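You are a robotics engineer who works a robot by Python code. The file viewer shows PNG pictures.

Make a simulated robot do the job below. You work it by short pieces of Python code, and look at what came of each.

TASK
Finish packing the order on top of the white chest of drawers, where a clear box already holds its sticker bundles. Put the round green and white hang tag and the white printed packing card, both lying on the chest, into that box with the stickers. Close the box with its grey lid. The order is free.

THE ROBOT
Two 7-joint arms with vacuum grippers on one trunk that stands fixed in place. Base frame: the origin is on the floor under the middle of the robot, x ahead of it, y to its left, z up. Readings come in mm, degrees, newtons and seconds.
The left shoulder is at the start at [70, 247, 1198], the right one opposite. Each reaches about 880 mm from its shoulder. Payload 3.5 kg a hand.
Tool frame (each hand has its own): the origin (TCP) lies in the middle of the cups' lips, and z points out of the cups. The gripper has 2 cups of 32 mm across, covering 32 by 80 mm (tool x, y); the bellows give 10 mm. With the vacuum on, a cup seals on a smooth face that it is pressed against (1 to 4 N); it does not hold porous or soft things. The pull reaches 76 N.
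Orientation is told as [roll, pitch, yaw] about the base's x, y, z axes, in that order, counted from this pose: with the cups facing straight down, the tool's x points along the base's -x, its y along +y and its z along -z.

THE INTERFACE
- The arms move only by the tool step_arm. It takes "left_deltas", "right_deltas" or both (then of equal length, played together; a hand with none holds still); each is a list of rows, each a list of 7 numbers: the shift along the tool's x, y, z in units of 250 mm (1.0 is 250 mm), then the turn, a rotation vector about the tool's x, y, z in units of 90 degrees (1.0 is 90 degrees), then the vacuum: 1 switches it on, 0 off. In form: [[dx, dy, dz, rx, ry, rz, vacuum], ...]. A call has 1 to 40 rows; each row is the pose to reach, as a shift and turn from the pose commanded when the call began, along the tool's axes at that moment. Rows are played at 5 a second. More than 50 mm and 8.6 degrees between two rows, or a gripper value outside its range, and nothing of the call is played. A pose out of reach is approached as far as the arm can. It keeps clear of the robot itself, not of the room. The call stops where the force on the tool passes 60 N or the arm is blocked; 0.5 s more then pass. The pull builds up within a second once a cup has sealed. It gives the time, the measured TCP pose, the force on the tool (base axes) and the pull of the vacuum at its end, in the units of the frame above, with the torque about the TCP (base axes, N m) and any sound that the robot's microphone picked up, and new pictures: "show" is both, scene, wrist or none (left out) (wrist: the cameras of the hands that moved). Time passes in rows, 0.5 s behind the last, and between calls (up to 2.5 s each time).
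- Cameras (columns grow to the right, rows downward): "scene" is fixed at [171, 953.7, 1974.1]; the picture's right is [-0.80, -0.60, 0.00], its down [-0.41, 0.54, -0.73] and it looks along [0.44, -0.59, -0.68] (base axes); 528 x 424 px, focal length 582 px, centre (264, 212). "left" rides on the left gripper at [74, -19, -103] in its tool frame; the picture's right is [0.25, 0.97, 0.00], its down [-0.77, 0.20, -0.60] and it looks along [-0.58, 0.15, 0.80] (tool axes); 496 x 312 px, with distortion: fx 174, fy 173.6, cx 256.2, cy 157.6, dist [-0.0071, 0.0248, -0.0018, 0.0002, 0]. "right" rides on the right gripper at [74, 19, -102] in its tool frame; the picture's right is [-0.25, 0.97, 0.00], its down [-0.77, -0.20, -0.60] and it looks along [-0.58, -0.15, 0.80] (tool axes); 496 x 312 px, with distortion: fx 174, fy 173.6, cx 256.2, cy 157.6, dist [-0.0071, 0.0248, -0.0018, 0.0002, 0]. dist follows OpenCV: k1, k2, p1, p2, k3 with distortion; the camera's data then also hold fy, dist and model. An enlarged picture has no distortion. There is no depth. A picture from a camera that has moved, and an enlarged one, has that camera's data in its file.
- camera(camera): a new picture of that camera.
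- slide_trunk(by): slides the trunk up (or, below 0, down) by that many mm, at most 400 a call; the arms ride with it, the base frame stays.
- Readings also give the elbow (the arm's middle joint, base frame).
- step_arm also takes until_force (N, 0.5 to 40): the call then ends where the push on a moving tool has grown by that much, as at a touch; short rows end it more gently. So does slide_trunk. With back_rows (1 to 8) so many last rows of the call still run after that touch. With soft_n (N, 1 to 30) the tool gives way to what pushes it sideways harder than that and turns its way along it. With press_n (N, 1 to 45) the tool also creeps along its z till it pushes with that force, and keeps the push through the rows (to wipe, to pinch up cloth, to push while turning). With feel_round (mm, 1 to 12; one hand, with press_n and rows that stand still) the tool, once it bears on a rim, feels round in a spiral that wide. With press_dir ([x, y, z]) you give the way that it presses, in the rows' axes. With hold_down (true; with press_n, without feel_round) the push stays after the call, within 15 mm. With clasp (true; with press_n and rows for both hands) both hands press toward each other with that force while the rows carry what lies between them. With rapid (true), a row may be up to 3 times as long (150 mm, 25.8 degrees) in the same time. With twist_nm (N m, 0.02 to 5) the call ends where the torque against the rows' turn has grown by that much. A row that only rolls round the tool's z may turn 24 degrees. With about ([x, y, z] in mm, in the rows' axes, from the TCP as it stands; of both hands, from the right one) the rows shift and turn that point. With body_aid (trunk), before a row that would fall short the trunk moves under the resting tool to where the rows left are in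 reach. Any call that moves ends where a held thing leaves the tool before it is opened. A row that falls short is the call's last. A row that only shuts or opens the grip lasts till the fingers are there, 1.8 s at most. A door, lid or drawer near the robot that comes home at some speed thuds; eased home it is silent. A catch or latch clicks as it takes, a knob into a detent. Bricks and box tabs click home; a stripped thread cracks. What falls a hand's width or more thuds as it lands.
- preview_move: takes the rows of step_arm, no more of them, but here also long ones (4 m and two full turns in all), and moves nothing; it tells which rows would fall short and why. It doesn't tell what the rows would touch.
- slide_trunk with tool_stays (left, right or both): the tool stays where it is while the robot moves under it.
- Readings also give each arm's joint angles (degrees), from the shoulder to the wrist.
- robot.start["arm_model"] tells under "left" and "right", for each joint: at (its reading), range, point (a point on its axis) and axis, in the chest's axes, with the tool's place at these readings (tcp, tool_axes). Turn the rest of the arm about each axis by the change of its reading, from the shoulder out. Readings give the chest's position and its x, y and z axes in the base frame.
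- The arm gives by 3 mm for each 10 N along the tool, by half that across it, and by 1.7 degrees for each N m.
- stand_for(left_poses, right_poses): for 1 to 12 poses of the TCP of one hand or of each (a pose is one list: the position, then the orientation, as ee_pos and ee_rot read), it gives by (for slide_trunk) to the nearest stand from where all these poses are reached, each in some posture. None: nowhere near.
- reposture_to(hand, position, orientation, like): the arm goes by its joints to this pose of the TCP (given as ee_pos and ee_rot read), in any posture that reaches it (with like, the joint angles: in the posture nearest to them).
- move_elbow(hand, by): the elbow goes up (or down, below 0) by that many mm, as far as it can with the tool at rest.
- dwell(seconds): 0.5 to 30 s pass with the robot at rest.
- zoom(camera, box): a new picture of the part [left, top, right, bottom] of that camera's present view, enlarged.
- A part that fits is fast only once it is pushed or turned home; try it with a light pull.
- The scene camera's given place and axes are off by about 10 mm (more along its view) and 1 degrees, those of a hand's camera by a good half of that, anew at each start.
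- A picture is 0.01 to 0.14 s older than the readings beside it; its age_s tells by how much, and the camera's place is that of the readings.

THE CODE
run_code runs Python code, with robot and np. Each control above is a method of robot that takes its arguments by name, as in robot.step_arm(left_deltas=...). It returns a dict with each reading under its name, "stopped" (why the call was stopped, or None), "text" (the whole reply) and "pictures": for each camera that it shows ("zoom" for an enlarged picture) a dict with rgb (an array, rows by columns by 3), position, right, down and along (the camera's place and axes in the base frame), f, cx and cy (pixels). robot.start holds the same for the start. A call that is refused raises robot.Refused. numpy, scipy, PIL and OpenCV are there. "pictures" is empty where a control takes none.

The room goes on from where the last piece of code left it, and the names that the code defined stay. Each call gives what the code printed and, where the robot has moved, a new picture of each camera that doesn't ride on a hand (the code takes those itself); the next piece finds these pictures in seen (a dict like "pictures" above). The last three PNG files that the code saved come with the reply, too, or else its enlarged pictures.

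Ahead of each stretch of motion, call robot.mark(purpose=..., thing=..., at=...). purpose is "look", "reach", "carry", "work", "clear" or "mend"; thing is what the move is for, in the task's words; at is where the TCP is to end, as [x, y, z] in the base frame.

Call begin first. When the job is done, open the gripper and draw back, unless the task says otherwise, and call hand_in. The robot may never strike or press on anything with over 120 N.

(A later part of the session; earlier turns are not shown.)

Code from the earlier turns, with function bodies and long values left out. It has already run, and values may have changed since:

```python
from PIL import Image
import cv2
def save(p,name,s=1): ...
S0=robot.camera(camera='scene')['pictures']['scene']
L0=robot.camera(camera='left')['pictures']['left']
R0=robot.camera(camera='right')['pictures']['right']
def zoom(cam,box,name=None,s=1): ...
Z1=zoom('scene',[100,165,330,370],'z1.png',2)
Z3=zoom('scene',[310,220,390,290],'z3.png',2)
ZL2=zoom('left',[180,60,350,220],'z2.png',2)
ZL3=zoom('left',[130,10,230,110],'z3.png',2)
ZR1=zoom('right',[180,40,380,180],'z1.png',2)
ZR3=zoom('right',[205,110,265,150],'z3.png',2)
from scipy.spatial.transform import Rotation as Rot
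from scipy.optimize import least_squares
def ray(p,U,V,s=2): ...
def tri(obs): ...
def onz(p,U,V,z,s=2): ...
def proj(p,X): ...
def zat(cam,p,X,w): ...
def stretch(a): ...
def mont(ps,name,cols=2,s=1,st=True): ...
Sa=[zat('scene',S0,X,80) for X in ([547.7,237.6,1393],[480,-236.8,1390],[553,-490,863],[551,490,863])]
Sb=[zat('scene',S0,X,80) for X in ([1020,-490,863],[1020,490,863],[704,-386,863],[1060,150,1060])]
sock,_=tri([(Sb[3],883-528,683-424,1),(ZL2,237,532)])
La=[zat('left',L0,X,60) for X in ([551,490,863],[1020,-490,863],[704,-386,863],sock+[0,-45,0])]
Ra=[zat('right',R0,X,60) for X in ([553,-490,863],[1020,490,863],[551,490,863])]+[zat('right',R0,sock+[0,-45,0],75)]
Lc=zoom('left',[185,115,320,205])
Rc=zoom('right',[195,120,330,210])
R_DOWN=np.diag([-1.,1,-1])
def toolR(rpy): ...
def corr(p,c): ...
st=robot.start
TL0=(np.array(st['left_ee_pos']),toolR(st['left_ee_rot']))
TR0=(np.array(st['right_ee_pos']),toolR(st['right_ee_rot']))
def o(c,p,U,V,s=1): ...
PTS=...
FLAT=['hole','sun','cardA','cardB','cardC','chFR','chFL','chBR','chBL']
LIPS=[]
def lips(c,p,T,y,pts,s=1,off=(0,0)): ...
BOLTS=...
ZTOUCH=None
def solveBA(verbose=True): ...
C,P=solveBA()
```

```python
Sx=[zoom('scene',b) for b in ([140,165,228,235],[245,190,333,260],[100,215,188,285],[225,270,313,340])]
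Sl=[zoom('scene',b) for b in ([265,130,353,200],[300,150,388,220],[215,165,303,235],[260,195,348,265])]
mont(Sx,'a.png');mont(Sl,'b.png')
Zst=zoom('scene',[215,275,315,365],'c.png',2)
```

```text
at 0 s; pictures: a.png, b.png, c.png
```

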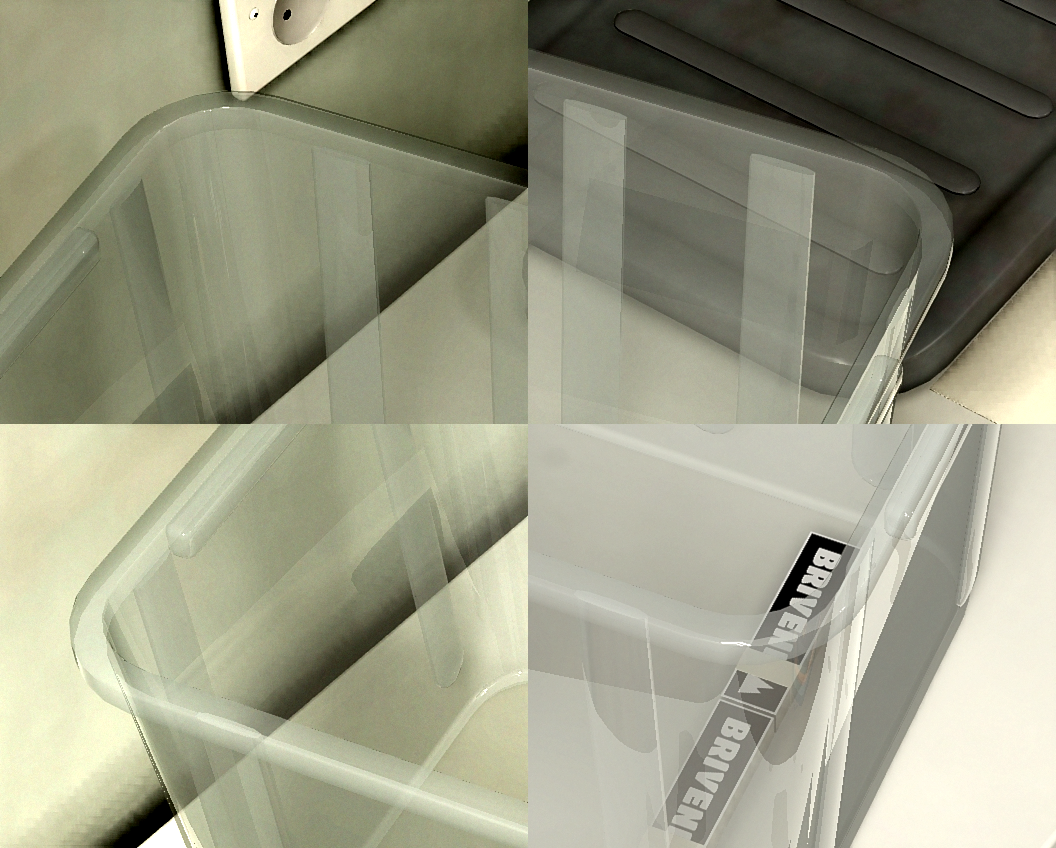

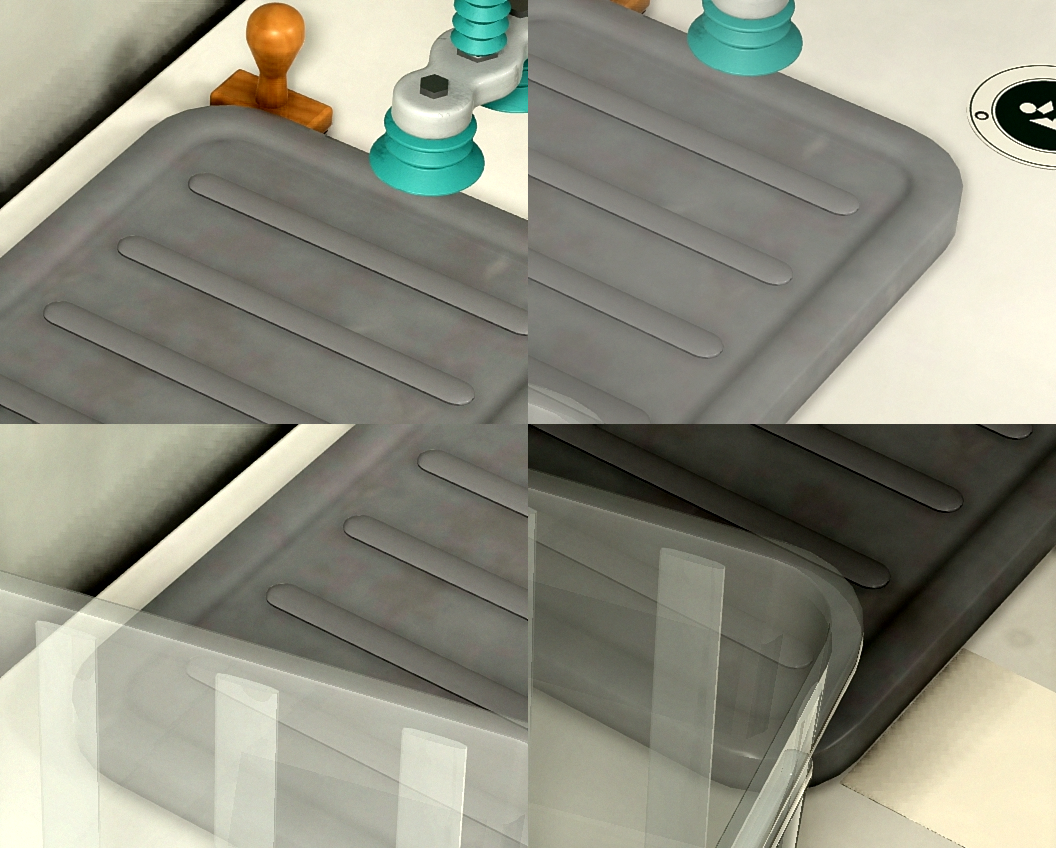

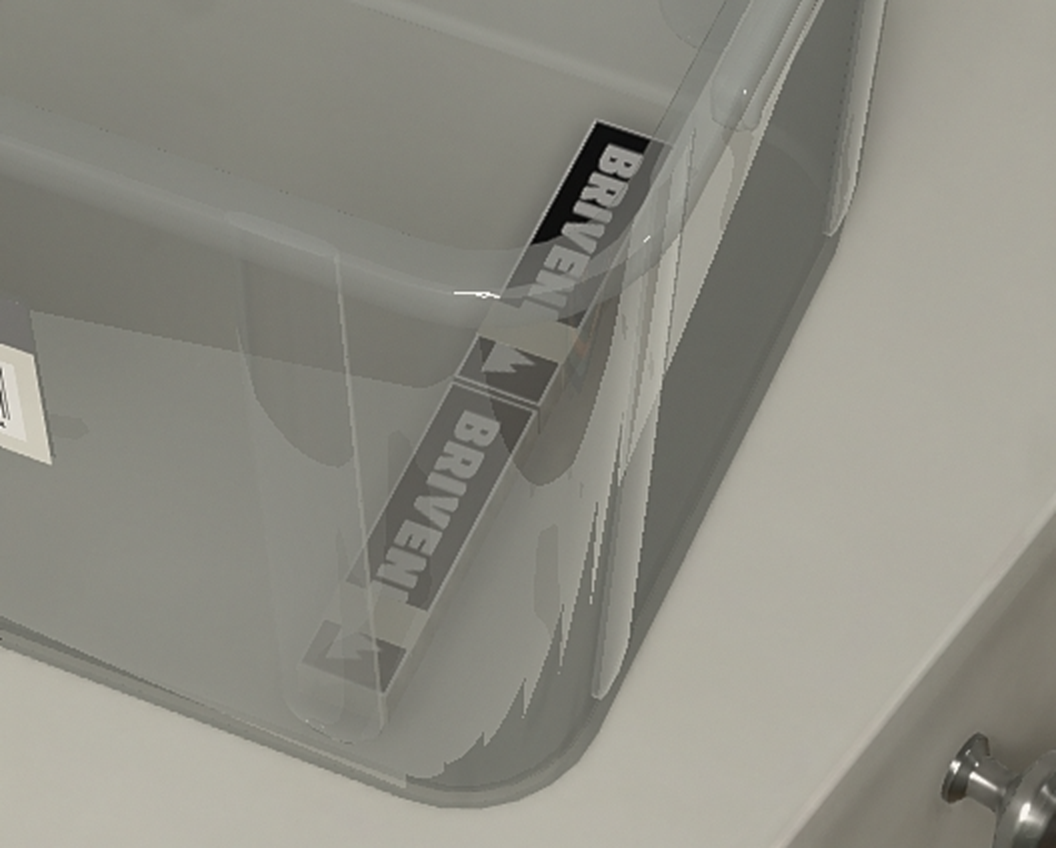

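```python
cS=lambda p:corr(p,C[0]);cL=lambda p:corr(p,C[1]);cR=lambda p:corr(p,C[2])
def rect(p,z,x0,x1,y0,y1,k=2,grid=50):
    # up = +x, left = +y
    xs=x1-(np.arange(int((x1-x0)*k))+.5)/k;ys=y1-(np.arange(int((y1-y0)*k))+.5)/k
    X,Y=np.meshgrid(xs,ys,indexing='ij');W=np.stack([X,Y,np.full_like(X,z)],-1).reshape(-1,3)
    uv=proj(p,W).reshape(X.shape+(2,)).astype(np.float32)-.5
    a=cv2.remap(stretch(p['rgb']),uv[...,0],uv[...,1],cv2.INTER_CUBIC)
    if grid:
        for x in np.arange(np.ceil(x0/grid)*grid,x1,grid):
            cv2.putText(a,str(int(x)),(2,int((x1-x)*k)),0,.4,(255,0,0))
            for y in np.arange(np.ceil(y0/grid)*grid,y1,grid): cv2.drawMarker(a,(int((y1-y)*k),int((x1-x)*k)),(255,0,0),0,5)
        for y in np.arange(np.ceil(y0/grid)*grid,y1,grid): cv2.putText(a,str(int(y)),(int((y1-y)*k),12),0,.4,(255,0,0))
    return a
ZL4=zoom('left',[55,50,215,160]);ZS4=zoom('scene',[222,135,378,260])
a=rect(cS(ZS4),875,670,1050,-370,110);b=rect(cL(ZL4),875,670,1050,-370,110)
Image.fromarray(a).save('a.png');Image.fromarray(b).save('b.png');Image.fromarray(rect(cR(ZR1),875,670,1050,-370,110)).save('c.png')
```

```text
at 0 s; pictures: a.png, b.png, c.png
```

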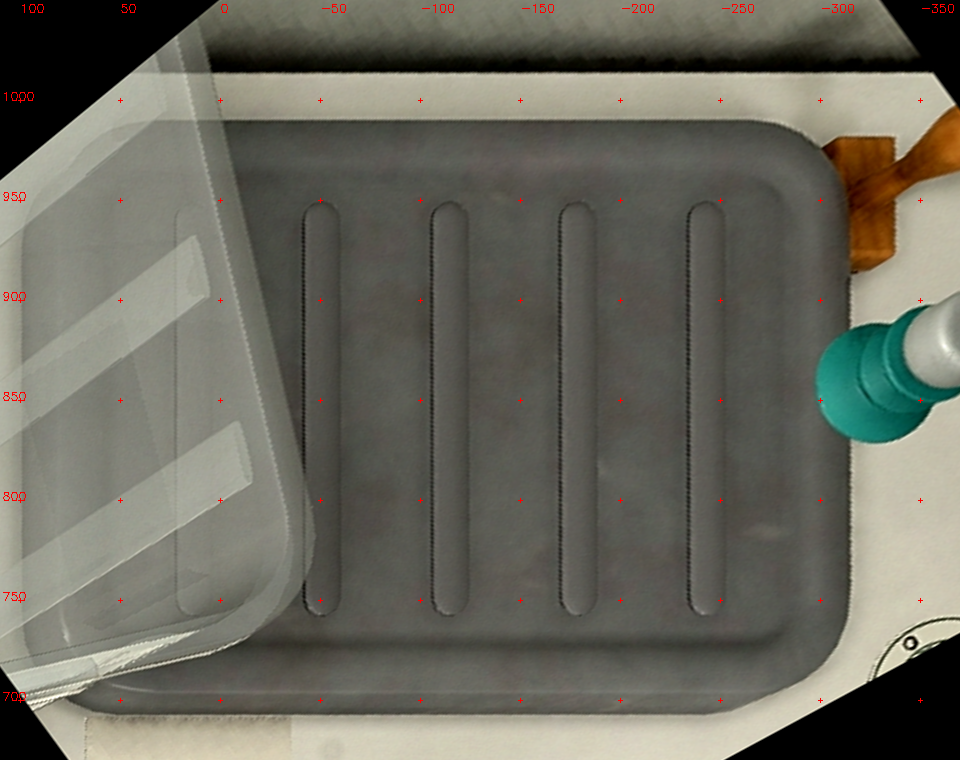

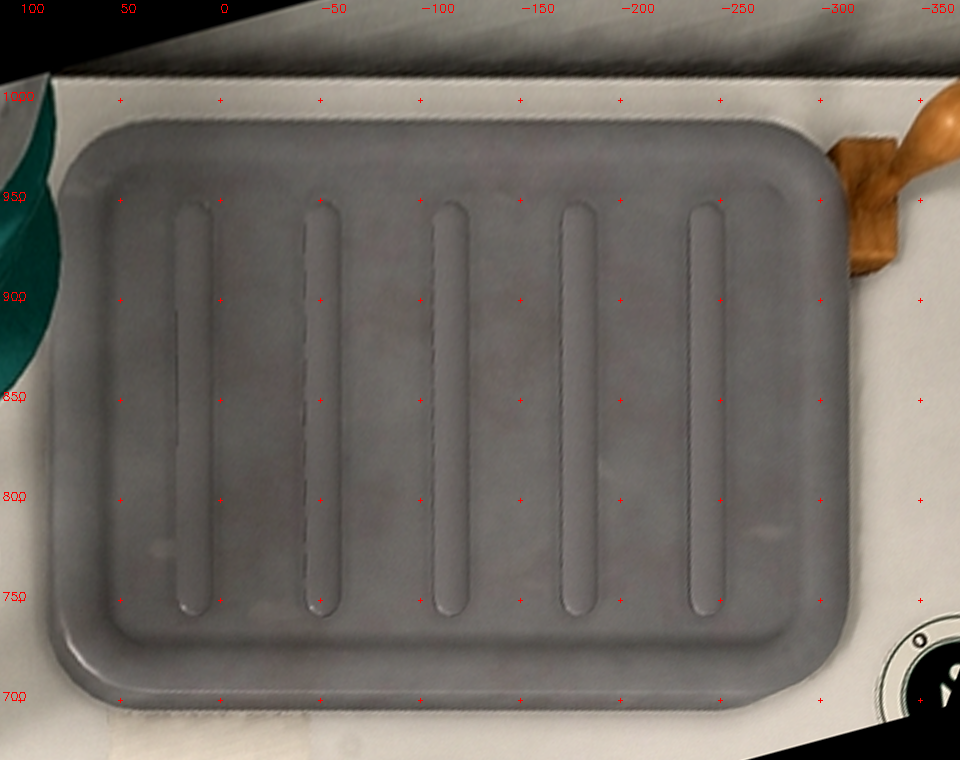

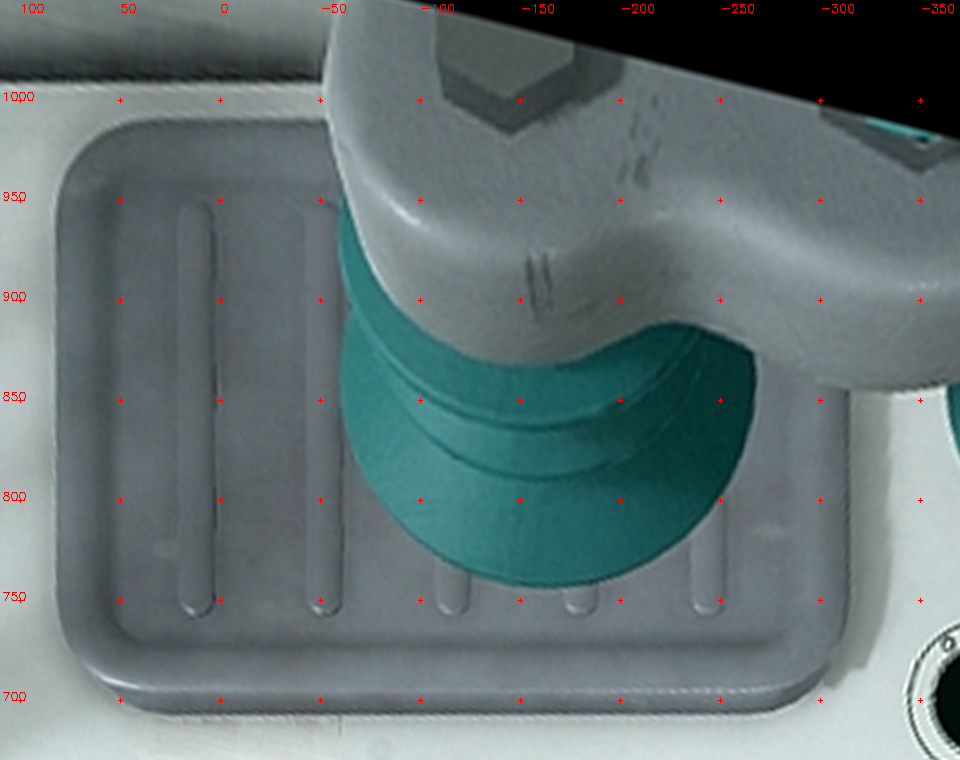

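```python
ZS5=zoom('scene',[105,170,325,330]);ZL5=zoom('left',[195,75,335,215]);ZR5=zoom('right',[385,25,496,205])
zr=1085
for n,q in zip('abc',(cS(ZS5),cL(ZL5),cR(ZR5))): Image.fromarray(rect(q,zr,530,1030,80,520)).save(n+'.png')
```

```text
at 0 s; pictures: a.png, b.png, c.png
```

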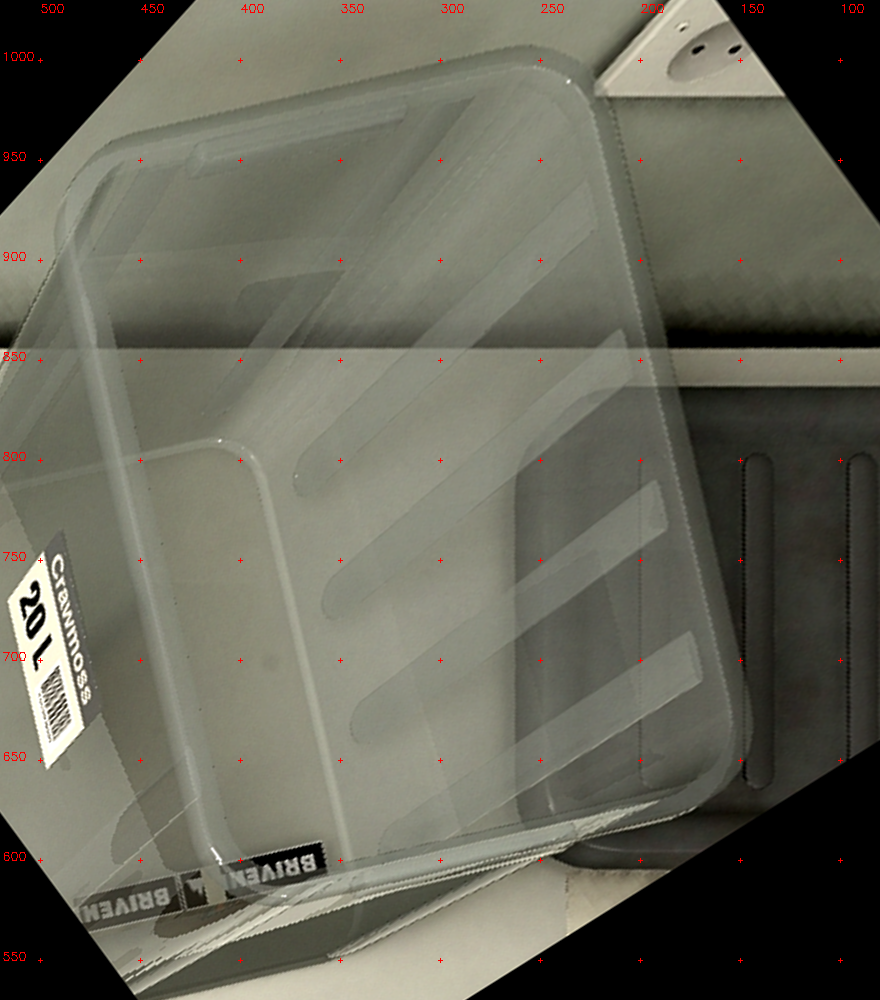

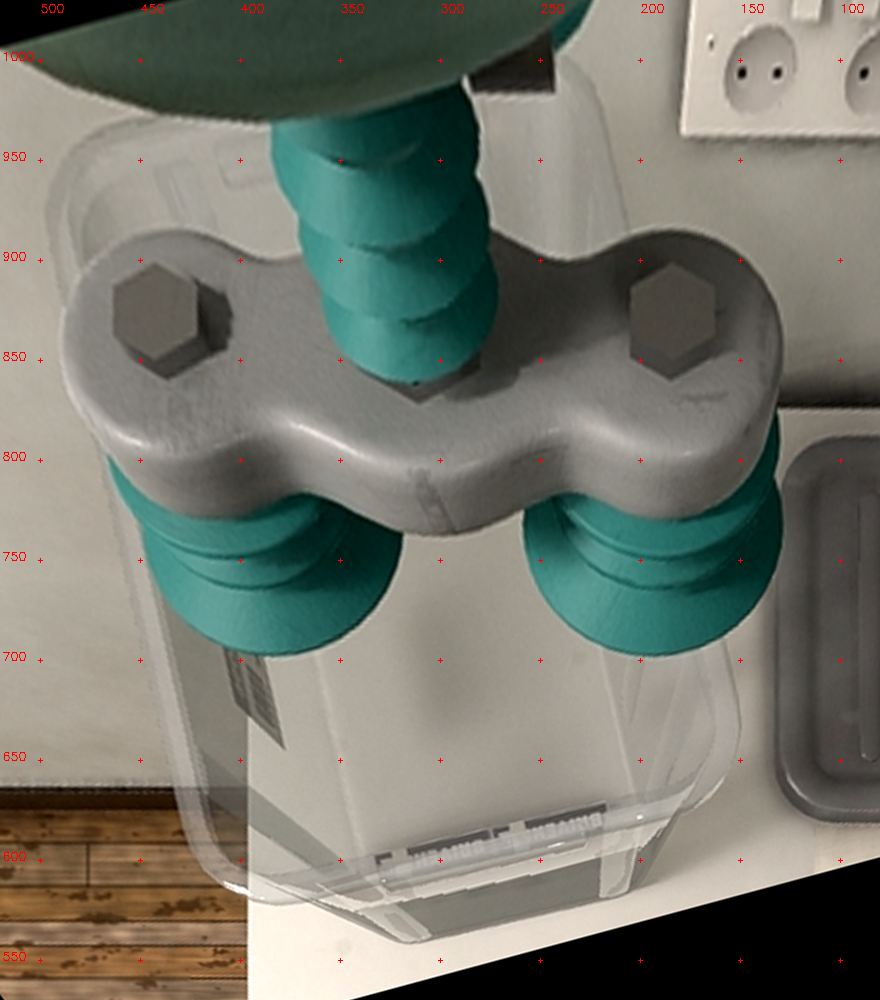

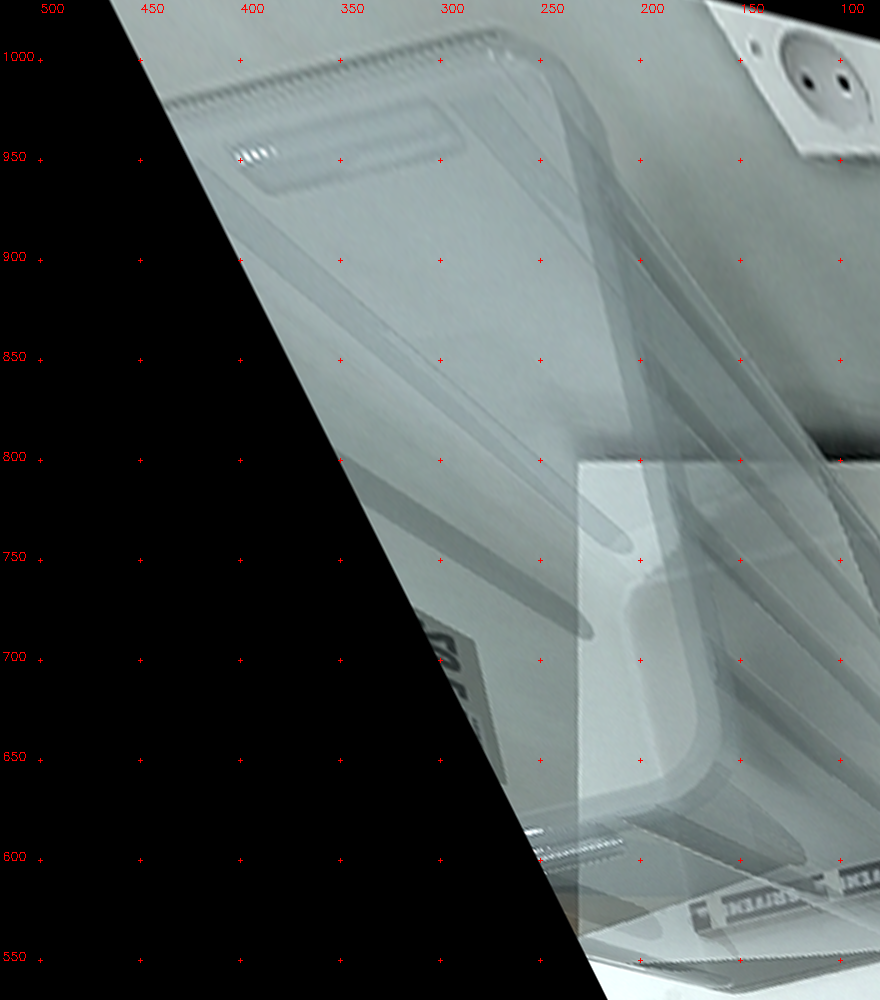

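```python
import time
def sf(hand,*poses):
    try:
        r=robot.stand_for(**{hand+'_poses':[list(map(float,p)) for p in poses]});return r['text']
    except Exception as e: return 'ERR '+str(e)
for hand,p in [('right',[706,-390,855,0,0,0]),('left',[627,-2,855,0,0,0]),('right',[627,-2,855,0,0,0]),('right',[846,-115,875,0,0,0]),('left',[846,-115,875,0,0,0]),('left',[790,320,1100,0,0,0]),('left',[750,311,1100,0,0,0]),('left',[730,307,1100,0,0,0]),('left',[730,307,870,0,0,0]),('right',[750,-210,875,0,0,0]),('right',[770,-210,875,0,0,0])]:
    t=time.time();print(hand,p,sf(hand,p),round(time.time()-t,1))
AM=robot.start['arm_model']
def fk(hand,q,full=False):
    m=AM[hand];R=np.eye(3);t=np.zeros(3);pts=[]
    for i in range(7):
        a=np.array(m['axis'][i]);a=a/np.linalg.norm(a);p=np.array(m['point'][i])
        pts.append(R@p+t)
        Ri=Rot.from_rotvec(a*np.radians(q[i]-m['at'][i])).as_matrix()
        t=R@(p-Ri@p)+t;R=R@Ri
    X=R@np.array(m['tcp'])+t;A=R@np.array(m['tool_axes']).T
    return (X,A,np.array(pts)) if full else (X,A)
for e in (2,10,20,25,30,40):
    X,A,pts=fk('left',[90,0,0,e,0,0,0],True);print(e,np.linalg.norm(pts[5]-pts[1]),pts[3]-pts[1],pts[4]-pts[1],pts[5]-pts[1],X-pts[1])
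```

```text
right [706, -390, 855, 0, 0, 0] by: -100.0 0.2
left [627, -2, 855, 0, 0, 0] by: -100.0 0.2
right [627, -2, 855, 0, 0, 0] by: -100.0 0.2
right [846, -115, 875, 0, 0, 0] by: None 0.2
left [846, -115, 875, 0, 0, 0] by: None 0.3
left [790, 320, 1100, 0, 0, 0] by: None 0.2
left [750, 311, 1100, 0, 0, 0] by: None 0.2
left [730, 307, 1100, 0, 0, 0] by: None 0.2
left [730, 307, 870, 0, 0, 0] by: None 0.2
right [750, -210, 875, 0, 0, 0] by: None 0.2
right [770, -210, 875, 0, 0, 0] by: None 0.2
2 691.9101803260802 [357.19  -0.02 -31.07] [614.22   0.04  -8.86] [691.81   0.01 -11.59] [881.7    0.04 -18.23]
10 693.7268133558159 [357.19  -0.02 -31.07] [614.81   0.04 -44.85] [691.27   0.01 -58.35] [878.38   0.04 -91.35]
20 691.2507268759389 [357.19  -0.02 -31.07] [608.5    0.04 -89.37] [ 681.46    0.02 -115.95] [ 860.      0.04 -180.94]
25 688.0393879265105 [357.19  -0.02 -31.07] [ 602.46    0.04 -111.05] [ 672.83    0.02 -143.88] [ 845.02    0.05 -224.19]
30 683.5198605994743 [357.19  -0.02 -31.07] [ 594.56    0.04 -132.13] [ 661.79    0.02 -170.96] [ 826.33    0.05 -265.97]
40 670.5932599904573 [357.19  -0.02 -31.07] [ 573.41    0.05 -171.81] [ 632.87    0.02 -221.73] [ 778.42    0.05 -343.87]
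at 0 s; pictures: scene
```

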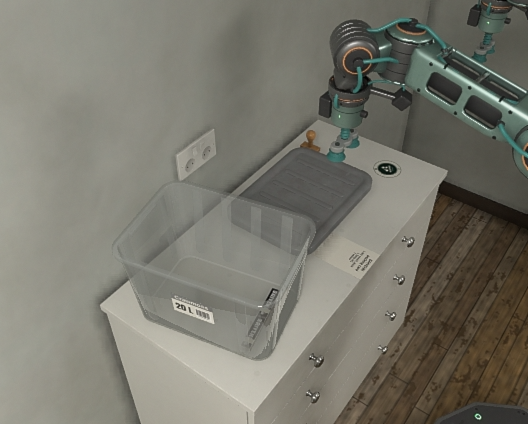

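```python
CUR={'left':(TL0[0].copy(),TL0[1].copy()),'right':(TR0[0].copy(),TR0[1].copy())}
def row(T0,pos,R,vac):
    d=T0[1].T@(np.asarray(pos,float)-T0[0])/250
    r=Rot.from_matrix(T0[1].T@R).as_rotvec()/(np.pi/2)
    return [float(v) for v in (*d,*r)]+[vac]
def pv(hand,*poses):
    rows=[row(CUR[hand],p[:3],toolR(p[3:]),0) for p in poses]
    try: return robot.preview_move(**{hand+'_deltas':rows})
    except Exception as e: return {'text':'ERR '+str(e)}
print(pv('left',[700,307,1100,0,0,0]))
for x in (720,730,740,750,760,790): print(x,pv('left',[x,307,1100,0,0,0])['text'])
def maxx(hand,y,z,rpy,lo=500,hi=950):
    if 'None' in sf(hand,[lo,y,z,*rpy]): return None
    while hi-lo>2:
        m=(lo+hi)/2
        if 'None' in sf(hand,[m,y,z,*rpy]): hi=m
        else: lo=m
    return round(lo),sf(hand,[lo,y,z,*rpy])
for pitch in (0,-5,-10,-15,-20,-30):
    print(pitch,maxx('left',310,1100,[0,pitch,0]),maxx('right',-115,875,[0,pitch,0]),maxx('right',-210,875,[0,pitch,0]),maxx('left',40,875,[0,pitch,0]))
```

```text
{'stopped': None, 'text': 'every row is in reach', 'every row is in reach': '', 'pictures': {}}
720 every row is in reach
730 every row is in reach
740 every row is in reach
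750 every row is in reach
760 left hand would fall short: row 1 (row 1: the arm is stretched; short by 9.0 mm and 0.0 degrees; the last pose is in reach with the trunk moved by 50.0 mm; with body_aid the robot looks for a place from which the rows are in reach)
790 left hand would fall short: row 1 (row 1: the arm is stretched; short by 61.0 mm and 0.0 degrees; no clear posture reaches the last pose from here; it does with the tool turned by [0.0, -30.0, 0.0] degrees about the base axes; with body_aid the robot looks for a place from which the rows are in reach)
0 (725, 'by: 100.0') (714, 'by: -100.0') (727, 'by: -100.0') (693, 'by: -100.0')
-5 (741, 'by: 100.0') (730, 'by: -100.0') (743, 'by: -100.0') (711, 'by: -100.0')
-10 (758, 'by: 100.0') (746, 'by: -100.0') (758, 'by: -100.0') (727, 'by: -100.0')
-15 (774, 'by: 100.0') (764, 'by: -100.0') (776, 'by: -100.0') (743, 'by: -100.0')
-20 (790, 'by: 100.0') (778, 'by: -100.0') (790, 'by: -100.0') (758, 'by: -100.0')
-30 (820, 'by: 100.0') (809, 'by: -200.0') (822, 'by: -200.0') (788, 'by: -200.0')
at 0 s; pictures: scene
```

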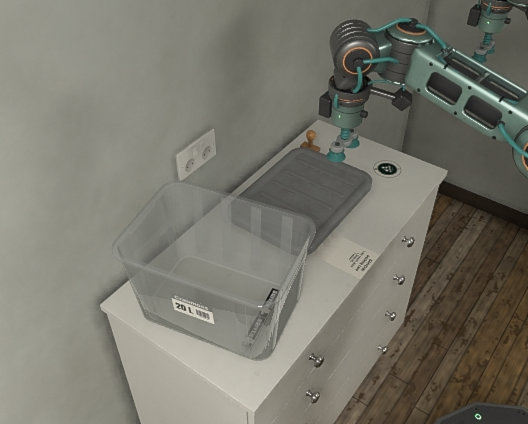

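```python
ZA=zoom('scene',[305,0,528,179]);q=cS(ZA)
X,A,pts=fk('left',st['left_joint angles'],True);ch=np.array(st['chest position'])
im=cv2.resize(np.asarray(ZA['rgb']).astype(np.uint8),None,fx=2,fy=2,interpolation=cv2.INTER_CUBIC)
for p in list(pts[3:])+[X,L0['position']-ch]:
    uv=proj(q,p+ch)*2;dist=(p+ch-q['position'])@q['along']
    cv2.drawMarker(im,tuple(int(v) for v in uv),(255,0,0),0,10)
    cv2.circle(im,tuple(int(v) for v in uv),int(50*q['f']*2/dist),(255,255,0),1)
Image.fromarray(im).save('a.png')
Image.fromarray(np.hstack([rect(cS(Sb[2]),854.7,650,780,-465,-335,3),rect(cR(ZR3),854.7,650,780,-465,-335,3)])).save('b.png')
Image.fromarray(np.hstack([rect(cS(Z1),860,560,1020,130,500,1.4),rect(cL(ZL5),860,560,1020,130,500,1.4)])).save('c.png')
```

```text
at 0 s; pictures: a.png, b.png, c.png
```

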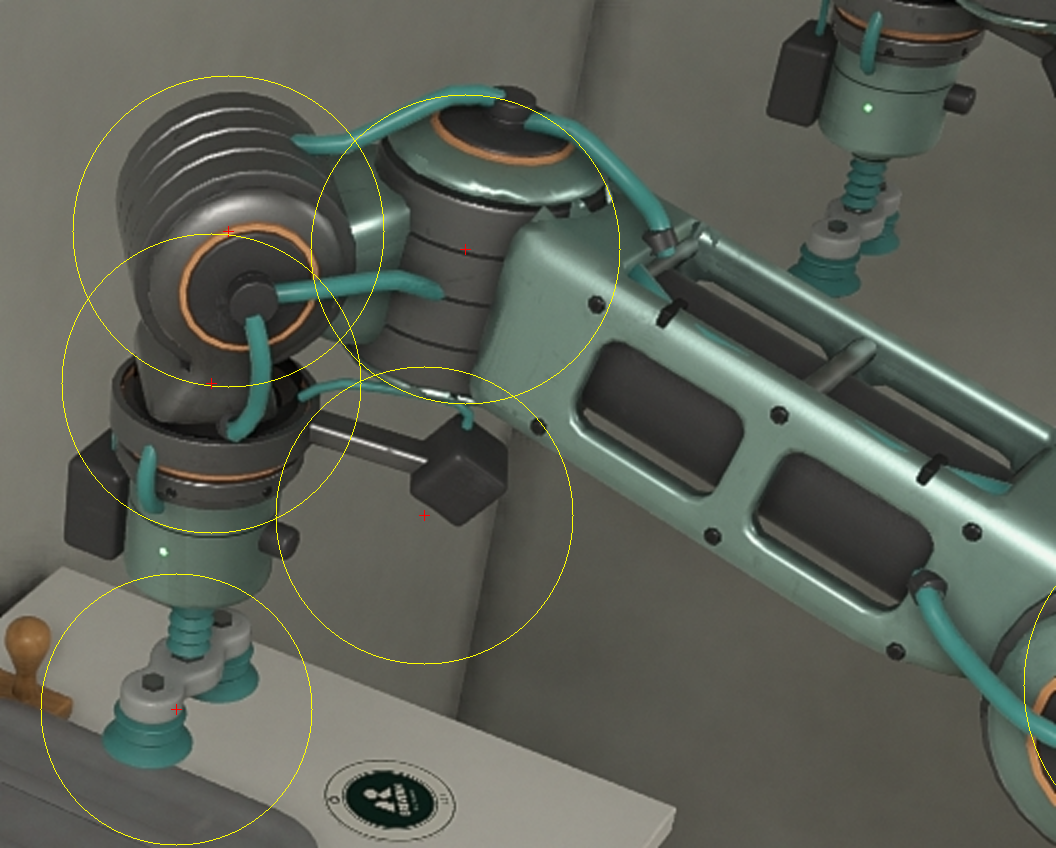

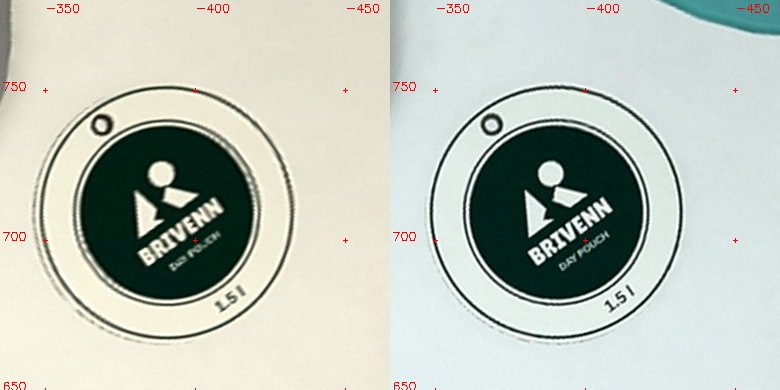

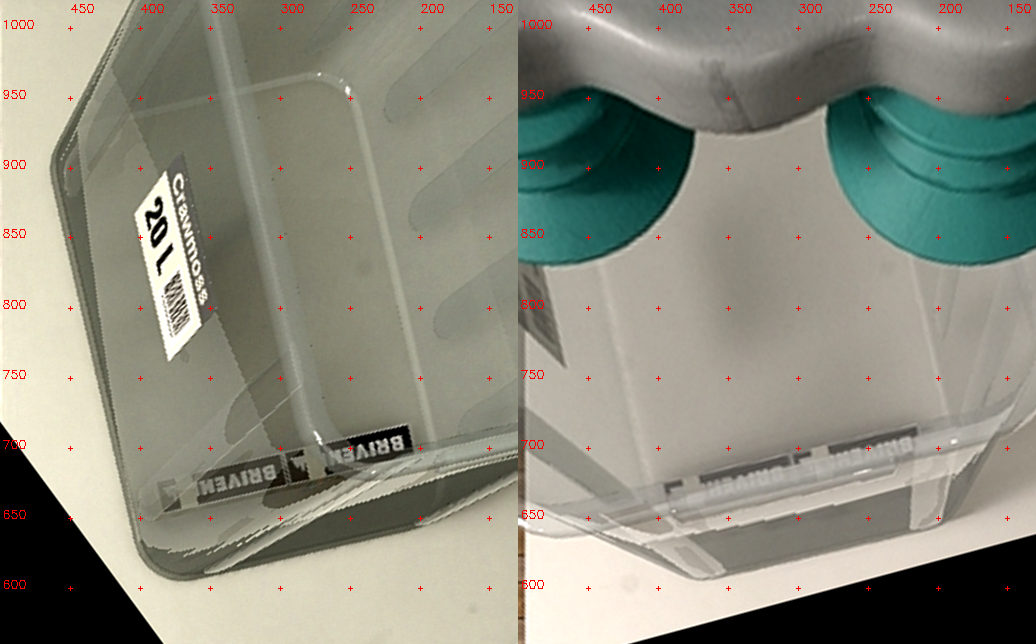

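```python
from scipy.optimize import minimize
from scipy.spatial import cKDTree
BOX=dict(c=np.array([792.,321.]),yaw=12.5,zr=1092.,L=194.,W=139.)
def b2w(u,v,z):
    a=np.radians(BOX['yaw']);return np.array([BOX['c'][0]+u*np.cos(a)-v*np.sin(a),BOX['c'][1]+u*np.sin(a)+v*np.cos(a),z+0*u]).T
def w2b(X):
    a=np.radians(BOX['yaw']);X=np.asarray(X);d=X[...,:2]-BOX['c'];return np.stack([d[...,0]*np.cos(a)+d[...,1]*np.sin(a),-d[...,0]*np.sin(a)+d[...,1]*np.cos(a),X[...,2]],-1)
def rrect(L,W,r,step=4):
    P=[]
    for k,(sx,sy) in enumerate([(1,1),(-1,1),(-1,-1),(1,-1)]):
        for t in np.linspace(k*np.pi/2,(k+1)*np.pi/2,14): P.append([sx*(L-r)+r*np.cos(t),sy*(W-r)+r*np.sin(t)])
    P.append(P[0]);P=np.array(P);s=np.r_[0,np.cumsum(np.linalg.norm(np.diff(P,axis=0),axis=1))];t=np.arange(0,s[-1],step)
    return np.c_[np.interp(t,s,P[:,0]),np.interp(t,s,P[:,1])]
def boxpts():
    O=[]
    for ins,z in [(0,BOX['zr']),(6,BOX['zr'])]+[(13+16*k/8,BOX['zr']-232*k/8) for k in range(9)]:
        r=rrect(BOX['L']-ins,BOX['W']-ins,45-ins*.7);O.append(b2w(r[:,0],r[:,1],z))
    return np.vstack(O)
BP=boxpts()
def fk2(hand,q,tz):
    m=AM[hand];R=np.eye(3);t=np.zeros(3);pts=[];ax=[];ch=np.array([0.8,0,tz])
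    for i in range(7):
        a=np.array(m['axis'][i]);a=a/np.linalg.norm(a);p=np.array(m['point'][i])
        pts.append(R@p+t+ch);ax.append(R@a)
        Ri=cv2.Rodrigues(a*np.radians(q[i]-m['at'][i]))[0]
        t=R@(p-Ri@p)+t;R=R@Ri
    return R@np.array(m['tcp'])+t+ch,R@np.array(m['tool_axes']).T,np.array(pts),np.array(ax)
def dcap(Q,a,b,r):
    ab=b-a;t=np.clip((Q-a)@ab/(ab@ab+1e-9),0,1);return np.linalg.norm(Q-a-t[:,None]*ab,axis=1).min()-r
def dcyl(Q,c,a,r,h):
    d=Q-c;z=d@a;rr=np.linalg.norm(d-z[:,None]*a,axis=1);e=np.c_[rr-r,np.abs(z)-h]
    return (np.linalg.norm(np.maximum(e,0),axis=1)+np.minimum(e.max(1),0)).min()
def clear(hand,q,tz):
    X,A,p,ax=fk2(hand,q,tz);s=-1 if hand=='left' else 1
    cam=X+A@[85,22*s,-118]
    return np.array([dcap(BP,p[3],p[4],44),dcyl(BP,p[4],ax[4],40,52),dcyl(BP,p[5],ax[5],38,48),dcap(BP,p[5],X-A[:,2]*60,35),dcap(BP,cam,cam,24),dcap(BP,X+A@[-38,0,-65],X+A@[-38,0,-100],20)])
RNG=np.array(AM['left']['range'])
def deep(q0,u,extra=None,marg=12):
    def cons(x):
        X,A,p,ax=fk2('left',x[:7],x[7]);b=w2b(X)
        return np.r_[clear('left',x[:7],x[7])[:4]-marg,b[0]-u,30-abs(b[1]),(-A[2,2]-np.cos(np.radians(25)))*100]
    bnds=[(a+4,b-4) for a,b in RNG]+[(900,1335)];bnds[3]=(22,140)
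    if extra: 
        for k,v in extra.items(): bnds[k]=v
    s=minimize(lambda x:fk2('left',x[:7],x[7])[0][2],q0,bounds=bnds,constraints={'type':'ineq','fun':cons},method='SLSQP',options={'maxiter':200,'eps':1e-3})
    X,A,p,ax=fk2('left',s.x[:7],s.x[7])
    print(u,'q',s.x,'tcp',X,w2b(X),'z',A[:,2],'clr',clear('left',s.x[:7],s.x[7])[:4],'reach',np.linalg.norm(p[5]-p[1]).round());return s.x
for u in (-120,-100,-80,-60):
    deep([85,3,0,30,0,-60,0,1330],u,{2:(-5,5),4:(-10,10)})
    deep([85,20,80,30,60,-20,0,1330],u);deep([85,20,-80,30,-60,-20,0,1330],u)
```

```text
-120 q [  94.14    9.17    1.74   38.55    0.29  -55.28   -0.   1262.22] tcp [716.88 335.07 903.91] [-70.3   30.   903.91] z [ 0.01 -0.04 -1.  ] clr [18.03 12.   38.26 50.12] reach 673.0
-120 q [ 42.29  12.9  143.    22.    18.52  31.43 -73.73 900.  ] tcp [668.35 324.32 283.24] [-120.     30.    283.24] z [ 0.41  0.11 -0.91] clr [292.81 299.14 352.35 371.08] reach 687.0
-120 q [  80.71   -0.76  -79.35   22.    -73.92   -4.79  -60.76 1251.99] tcp [687.06 328.46 869.58] [-100.84   30.    869.58] z [ 0.06 -0.   -1.  ] clr [12.   26.44 12.   30.19] reach 640.0
-100 q [  94.14    9.17    1.74   38.55    0.29  -55.28   -0.   1262.22] tcp [716.88 335.07 903.91] [-70.3   30.   903.91] z [ 0.01 -0.04 -1.  ] clr [18.03 12.   38.26 50.12] reach 673.0
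-100 q [  21.17   69.46  107.37   71.29    8.9    41.78  -70.19 1283.82] tcp [384.59 716.05 737.15] [-312.25  473.87  737.15] z [ 0.31  0.64 -0.7 ] clr [337.88 319.11 294.61 319.98] reach 597.0
-100 q [ 166.    143.    138.57  140.    -80.   -109.23 -168.    900.  ] tcp [ -5.61 320.48 894.17] [-778.82  172.13  894.17] z [ 0.83 -0.55  0.09] clr [630.63 652.38 732.79 629.04] reach 295.0
-80 q [ 113.22   12.46    4.45   56.41    4.15  -47.87 -108.42 1155.6 ] tcp [729.53 337.44 921.22] [-57.43  29.58 921.22] z [ 0.16 -0.08 -0.98] clr [23.07 10.96 27.84 41.27] reach 638.0
-80 q [  78.82   16.75   83.24   22.     67.43   -4.2    -0.01 1265.02] tcp [707.4  332.97 871.54] [-80.    30.   871.54] z [ 0.15 -0.   -0.99] clr [12.   19.3  12.   35.66] reach 647.0
-80 q [  92.23   20.91  -13.31   41.2   -29.15   -9.76  -49.24 1151.66] tcp [776.04 463.56 805.87] [ 15.27 142.63 805.87] z [ 0.64 -0.1  -0.76] clr [40.05 40.57 14.75 12.31] reach 661.0
-60 q [ -62.    143.      5.     22.     10.   -111.    -80.06  900.  ] tcp [ 321.4   594.01 1333.99] [-400.35  368.39 1333.99] z [-0.88 -0.31  0.35] clr [211.17 217.72 252.8  277.99] reach 689.0
-60 q [  80.01   16.71   81.58   22.     64.29   -4.35   -0.01 1255.61] tcp [726.93 337.3  875.28] [-60.    30.   875.28] z [ 0.22  0.01 -0.98] clr [12.   20.17 18.71 42.86] reach 651.0
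-60 q [  80.72   -0.71  -77.15   22.    -64.22   -4.95    0.01 1255.17] tcp [726.93 337.3  875.32] [-60.    30.   875.32] z [ 0.22  0.03 -0.98] clr [12.   24.47 21.37 42.76] reach 651.0
at 0 s; pictures: none, as the robot has not moved
```

```python
from math import comb
LAST=dict(robot.start);VAC={'left':0,'right':0}
def bez(P,n=200):
    P=np.array(P,float);k=len(P)-1;t=np.linspace(0,1,n)[:,None]
    return sum(comb(k,i)*t**i*(1-t)**(k-i)*P[i] for i in range(k+1))
def sstep(t,a,b): t=np.clip((t-a)/(b-a),0,1);return t*t*(3-2*t)
def plan(hand,ctrl,rpy=None,rot=(0,1),v=40,w=7,n=None,curve=None):
    p0,R0_=CUR[hand];c=bez([p0]+list(ctrl)) if curve is None else curve
    s=np.r_[0,np.cumsum(np.linalg.norm(np.diff(c,axis=0),axis=1))];f=s/max(s[-1],1e-6) if s[-1]>1e-3 else np.linspace(0,1,len(c))
    R1=R0_ if rpy is None else (toolR(rpy) if np.ndim(rpy)==1 else rpy);rv=Rot.from_matrix(R1@R0_.T).as_rotvec()
    g=0.5*sstep(f,*rot)+0.5*np.clip((f-rot[0])/(rot[1]-rot[0]),0,1)
    cost=np.r_[0,np.cumsum(np.maximum(np.diff(s)/v,np.diff(g)*np.degrees(np.linalg.norm(rv))/w)+1e-9)]
    if n is None: n=int(np.ceil(cost[-1]))+3
    i=np.arange(n)+.5;vel=np.minimum(1,np.minimum(i,n-i)/3);tt=np.cumsum(vel)/vel.sum()*cost[-1]
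    return [(np.array([np.interp(t,cost,c[:,k]) for k in range(3)]),Rot.from_rotvec(rv*np.interp(t,cost,g)).as_matrix()@R0_) for t in tt]
def mkrows(paths,vac):
    n=max(len(p) for p in paths.values());kw={}
    for h,p in paths.items():
        p=p+[p[-1]]*(n-len(p));vv=vac.get(h,VAC[h]);vv=[vv]*n if np.isscalar(vv) else list(vv)+[vv[-1]]*(n-len(vv))
        kw[h+'_deltas']=[row(CUR[h],a,b,c) for (a,b),c in zip(p,vv)]
    return kw
def prev(**paths): print({h:len(p) for h,p in paths.items()},robot.preview_move(**mkrows(paths,{}))['text'])
def upd(r):
    global LAST;LAST=r;print(r['text'])
def sync(h): CUR[h]=(np.array(LAST[h+'_ee_pos'],float),toolR(LAST[h+'_ee_rot']))
def go(paths,vac={},**opt):
    kw=mkrows(paths,vac);r=robot.step_arm(**kw,**opt);upd(r)
    for h,p in paths.items():
        VAC[h]=kw[h+'_deltas'][-1][6];CUR[h]=p[-1]
        if r['stopped'] or 'press_n' in opt or np.linalg.norm(p[-1][0]-r[h+'_ee_pos'])>3: sync(h);print('synced',h)
    return r
pl=plan('left',[[590,0,1300],[605,-2,1150],[605,-2,880]],[0,0,90],rot=(0,.85))
pr=plan('right',[[640,-340,1200],[709,-390,1020],[709,-390,880]],[0,0,0],n=len(pl))
prev(left=pl,right=pr)
print(np.array([p for p,_ in pl]))
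print(pv('right',[709,-390,880,0,0,0],[709,-390,845,0,0,0])['text'])
```

```text
{'left': 20, 'right': 20} every row is in reach
[[ 548.77  231.59 1381.06]
 [ 552.01  213.69 1374.29]
 [ 557.44  184.41 1361.65]
 [ 563.99  150.53 1343.89]
 [ 570.4   119.09 1323.09]
 [ 576.13   92.54 1300.6 ]
 [ 581.24   70.38 1276.38]
 [ 585.75   52.12 1250.38]
 [ 589.7    37.39 1222.67]
 [ 593.11   25.75 1193.33]
 [ 596.01   16.77 1162.29]
 [ 598.48    9.98 1129.2 ]
 [ 600.56    4.98 1093.2 ]
 [ 602.23    1.59 1054.6 ]
 [ 603.43   -0.39 1015.85]
 [ 604.25   -1.43  977.05]
 [ 604.75   -1.87  938.23]
 [ 604.95   -1.99  905.88]
 [ 605.     -2.    886.47]
 [ 605.     -2.    880.  ]]
every row is in reach
at 0 s; pictures: scene
```

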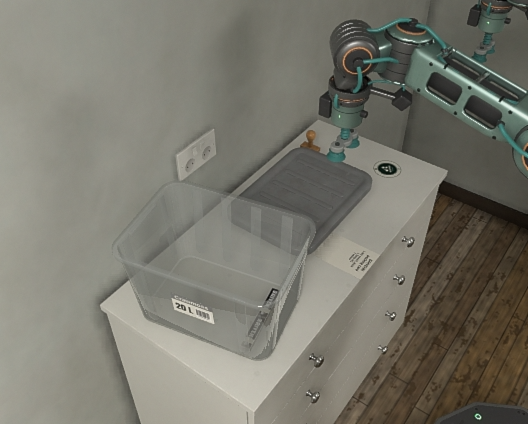

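```python
robot.mark(purpose='reach',thing='packing card (left hand) and hang tag (right hand)',at=[605,-2,855])
r=go(dict(left=pl,right=pr),show='wrist')
L1=r['pictures']['left'];R1=r['pictures']['right']
save(L1,'a.png',2);save(R1,'b.png',2)
```

```text
time_s: 4.5
left_ee_pos: [605.7, -1.5, 876.7]
left_ee_rot: [0.1, 0.1, 89.9]
left_wrist_force: [-0.1, -0.2, -0.5]
left_torque: [0.02, 0.01, -0.01]
left_pull: 0.1
left_joint angles: [99.4, -8.5, 52.0, 58.5, 59.4, -27.8, 71.4]
left_elbow: [420.3, 170.1, 1235.7]
right_ee_pos: [707.0, -390.7, 879.2]
right_ee_rot: [0.0, 0.0, 0.1]
right_wrist_force: [-0.4, -0.1, -0.6]
right_torque: [0.0, 0.01, -0.01]
right_pull: 0.1
right_joint angles: [97.9, 14.3, 11.8, 39.1, 25.1, -56.2, -33.8]
right_elbow: [418.2, -330.1, 1218.5]
left joints allow a turn about the tool's z of: [180.0, -120.0]
right joints allow a turn about the tool's z of: [230.0, -200.0]
trunk travel left (down, up): [-694.0, 146.0]
chest position: [0.5, 0.1, 1199.8]
chest axes: [[1.0, 0.0, -0.0002], [0.0, 1.0, 0.0002], [0.0002, -0.0002, 1.0]]
synced left
at 4 s; pictures: scene, a.png, b.png
```

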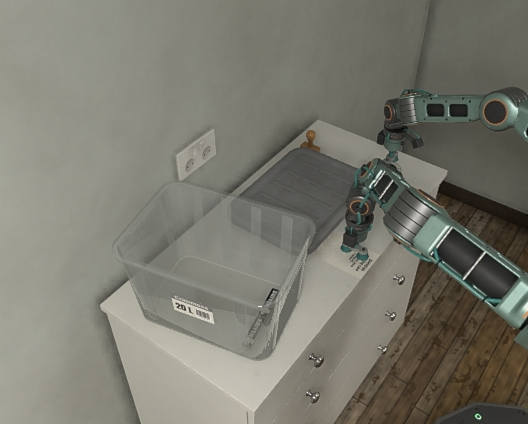

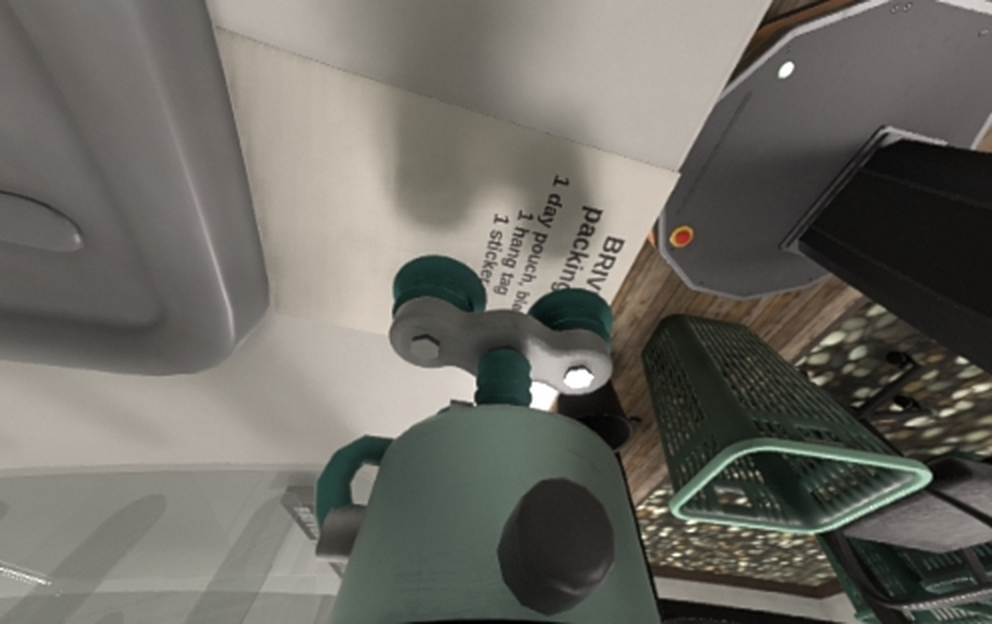

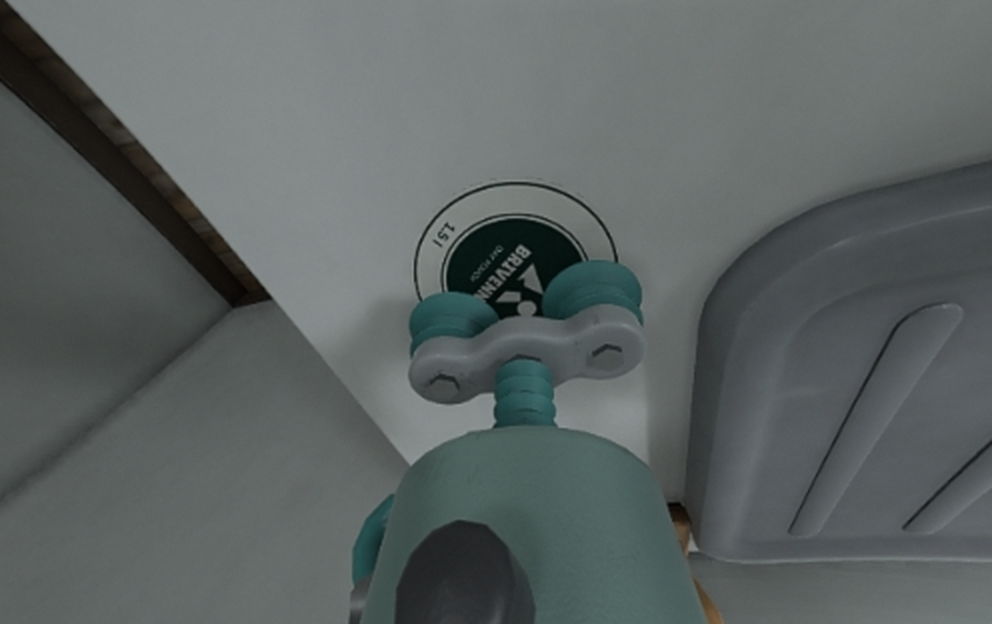

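```python
rr=robot.camera(camera='left');print(rr['text']);L1=rr['pictures']['left']
ZL6=zoom('left',[95,0,355,170]);ZR6=zoom('right',[190,80,330,170]);ZR7=zoom('right',[330,60,496,290])
print(ZL6['position'],ZR6['position'],R1['position'])
Image.fromarray(np.hstack([rect(cS(Sb[2]),854.7,650,780,-465,-335,3),rect(cR(ZR6),854.7,650,780,-465,-335,3)])).save('a.png')
Image.fromarray(np.hstack([rect(cS(Z3),854.7,540,720,-70,70,3),rect(cL(ZL6),854.7,540,720,-70,70,3)])).save('b.png')
Image.fromarray(rect(cR(ZR7),875,680,900,-340,-180,4)).save('c.png')
```

```text
taken
[625.1 -74.5 981.5] [ 633.2 -370.8  982.5] [ 633.2 -370.8  982.5]
at 4 s; pictures: a.png, b.png, c.png
```

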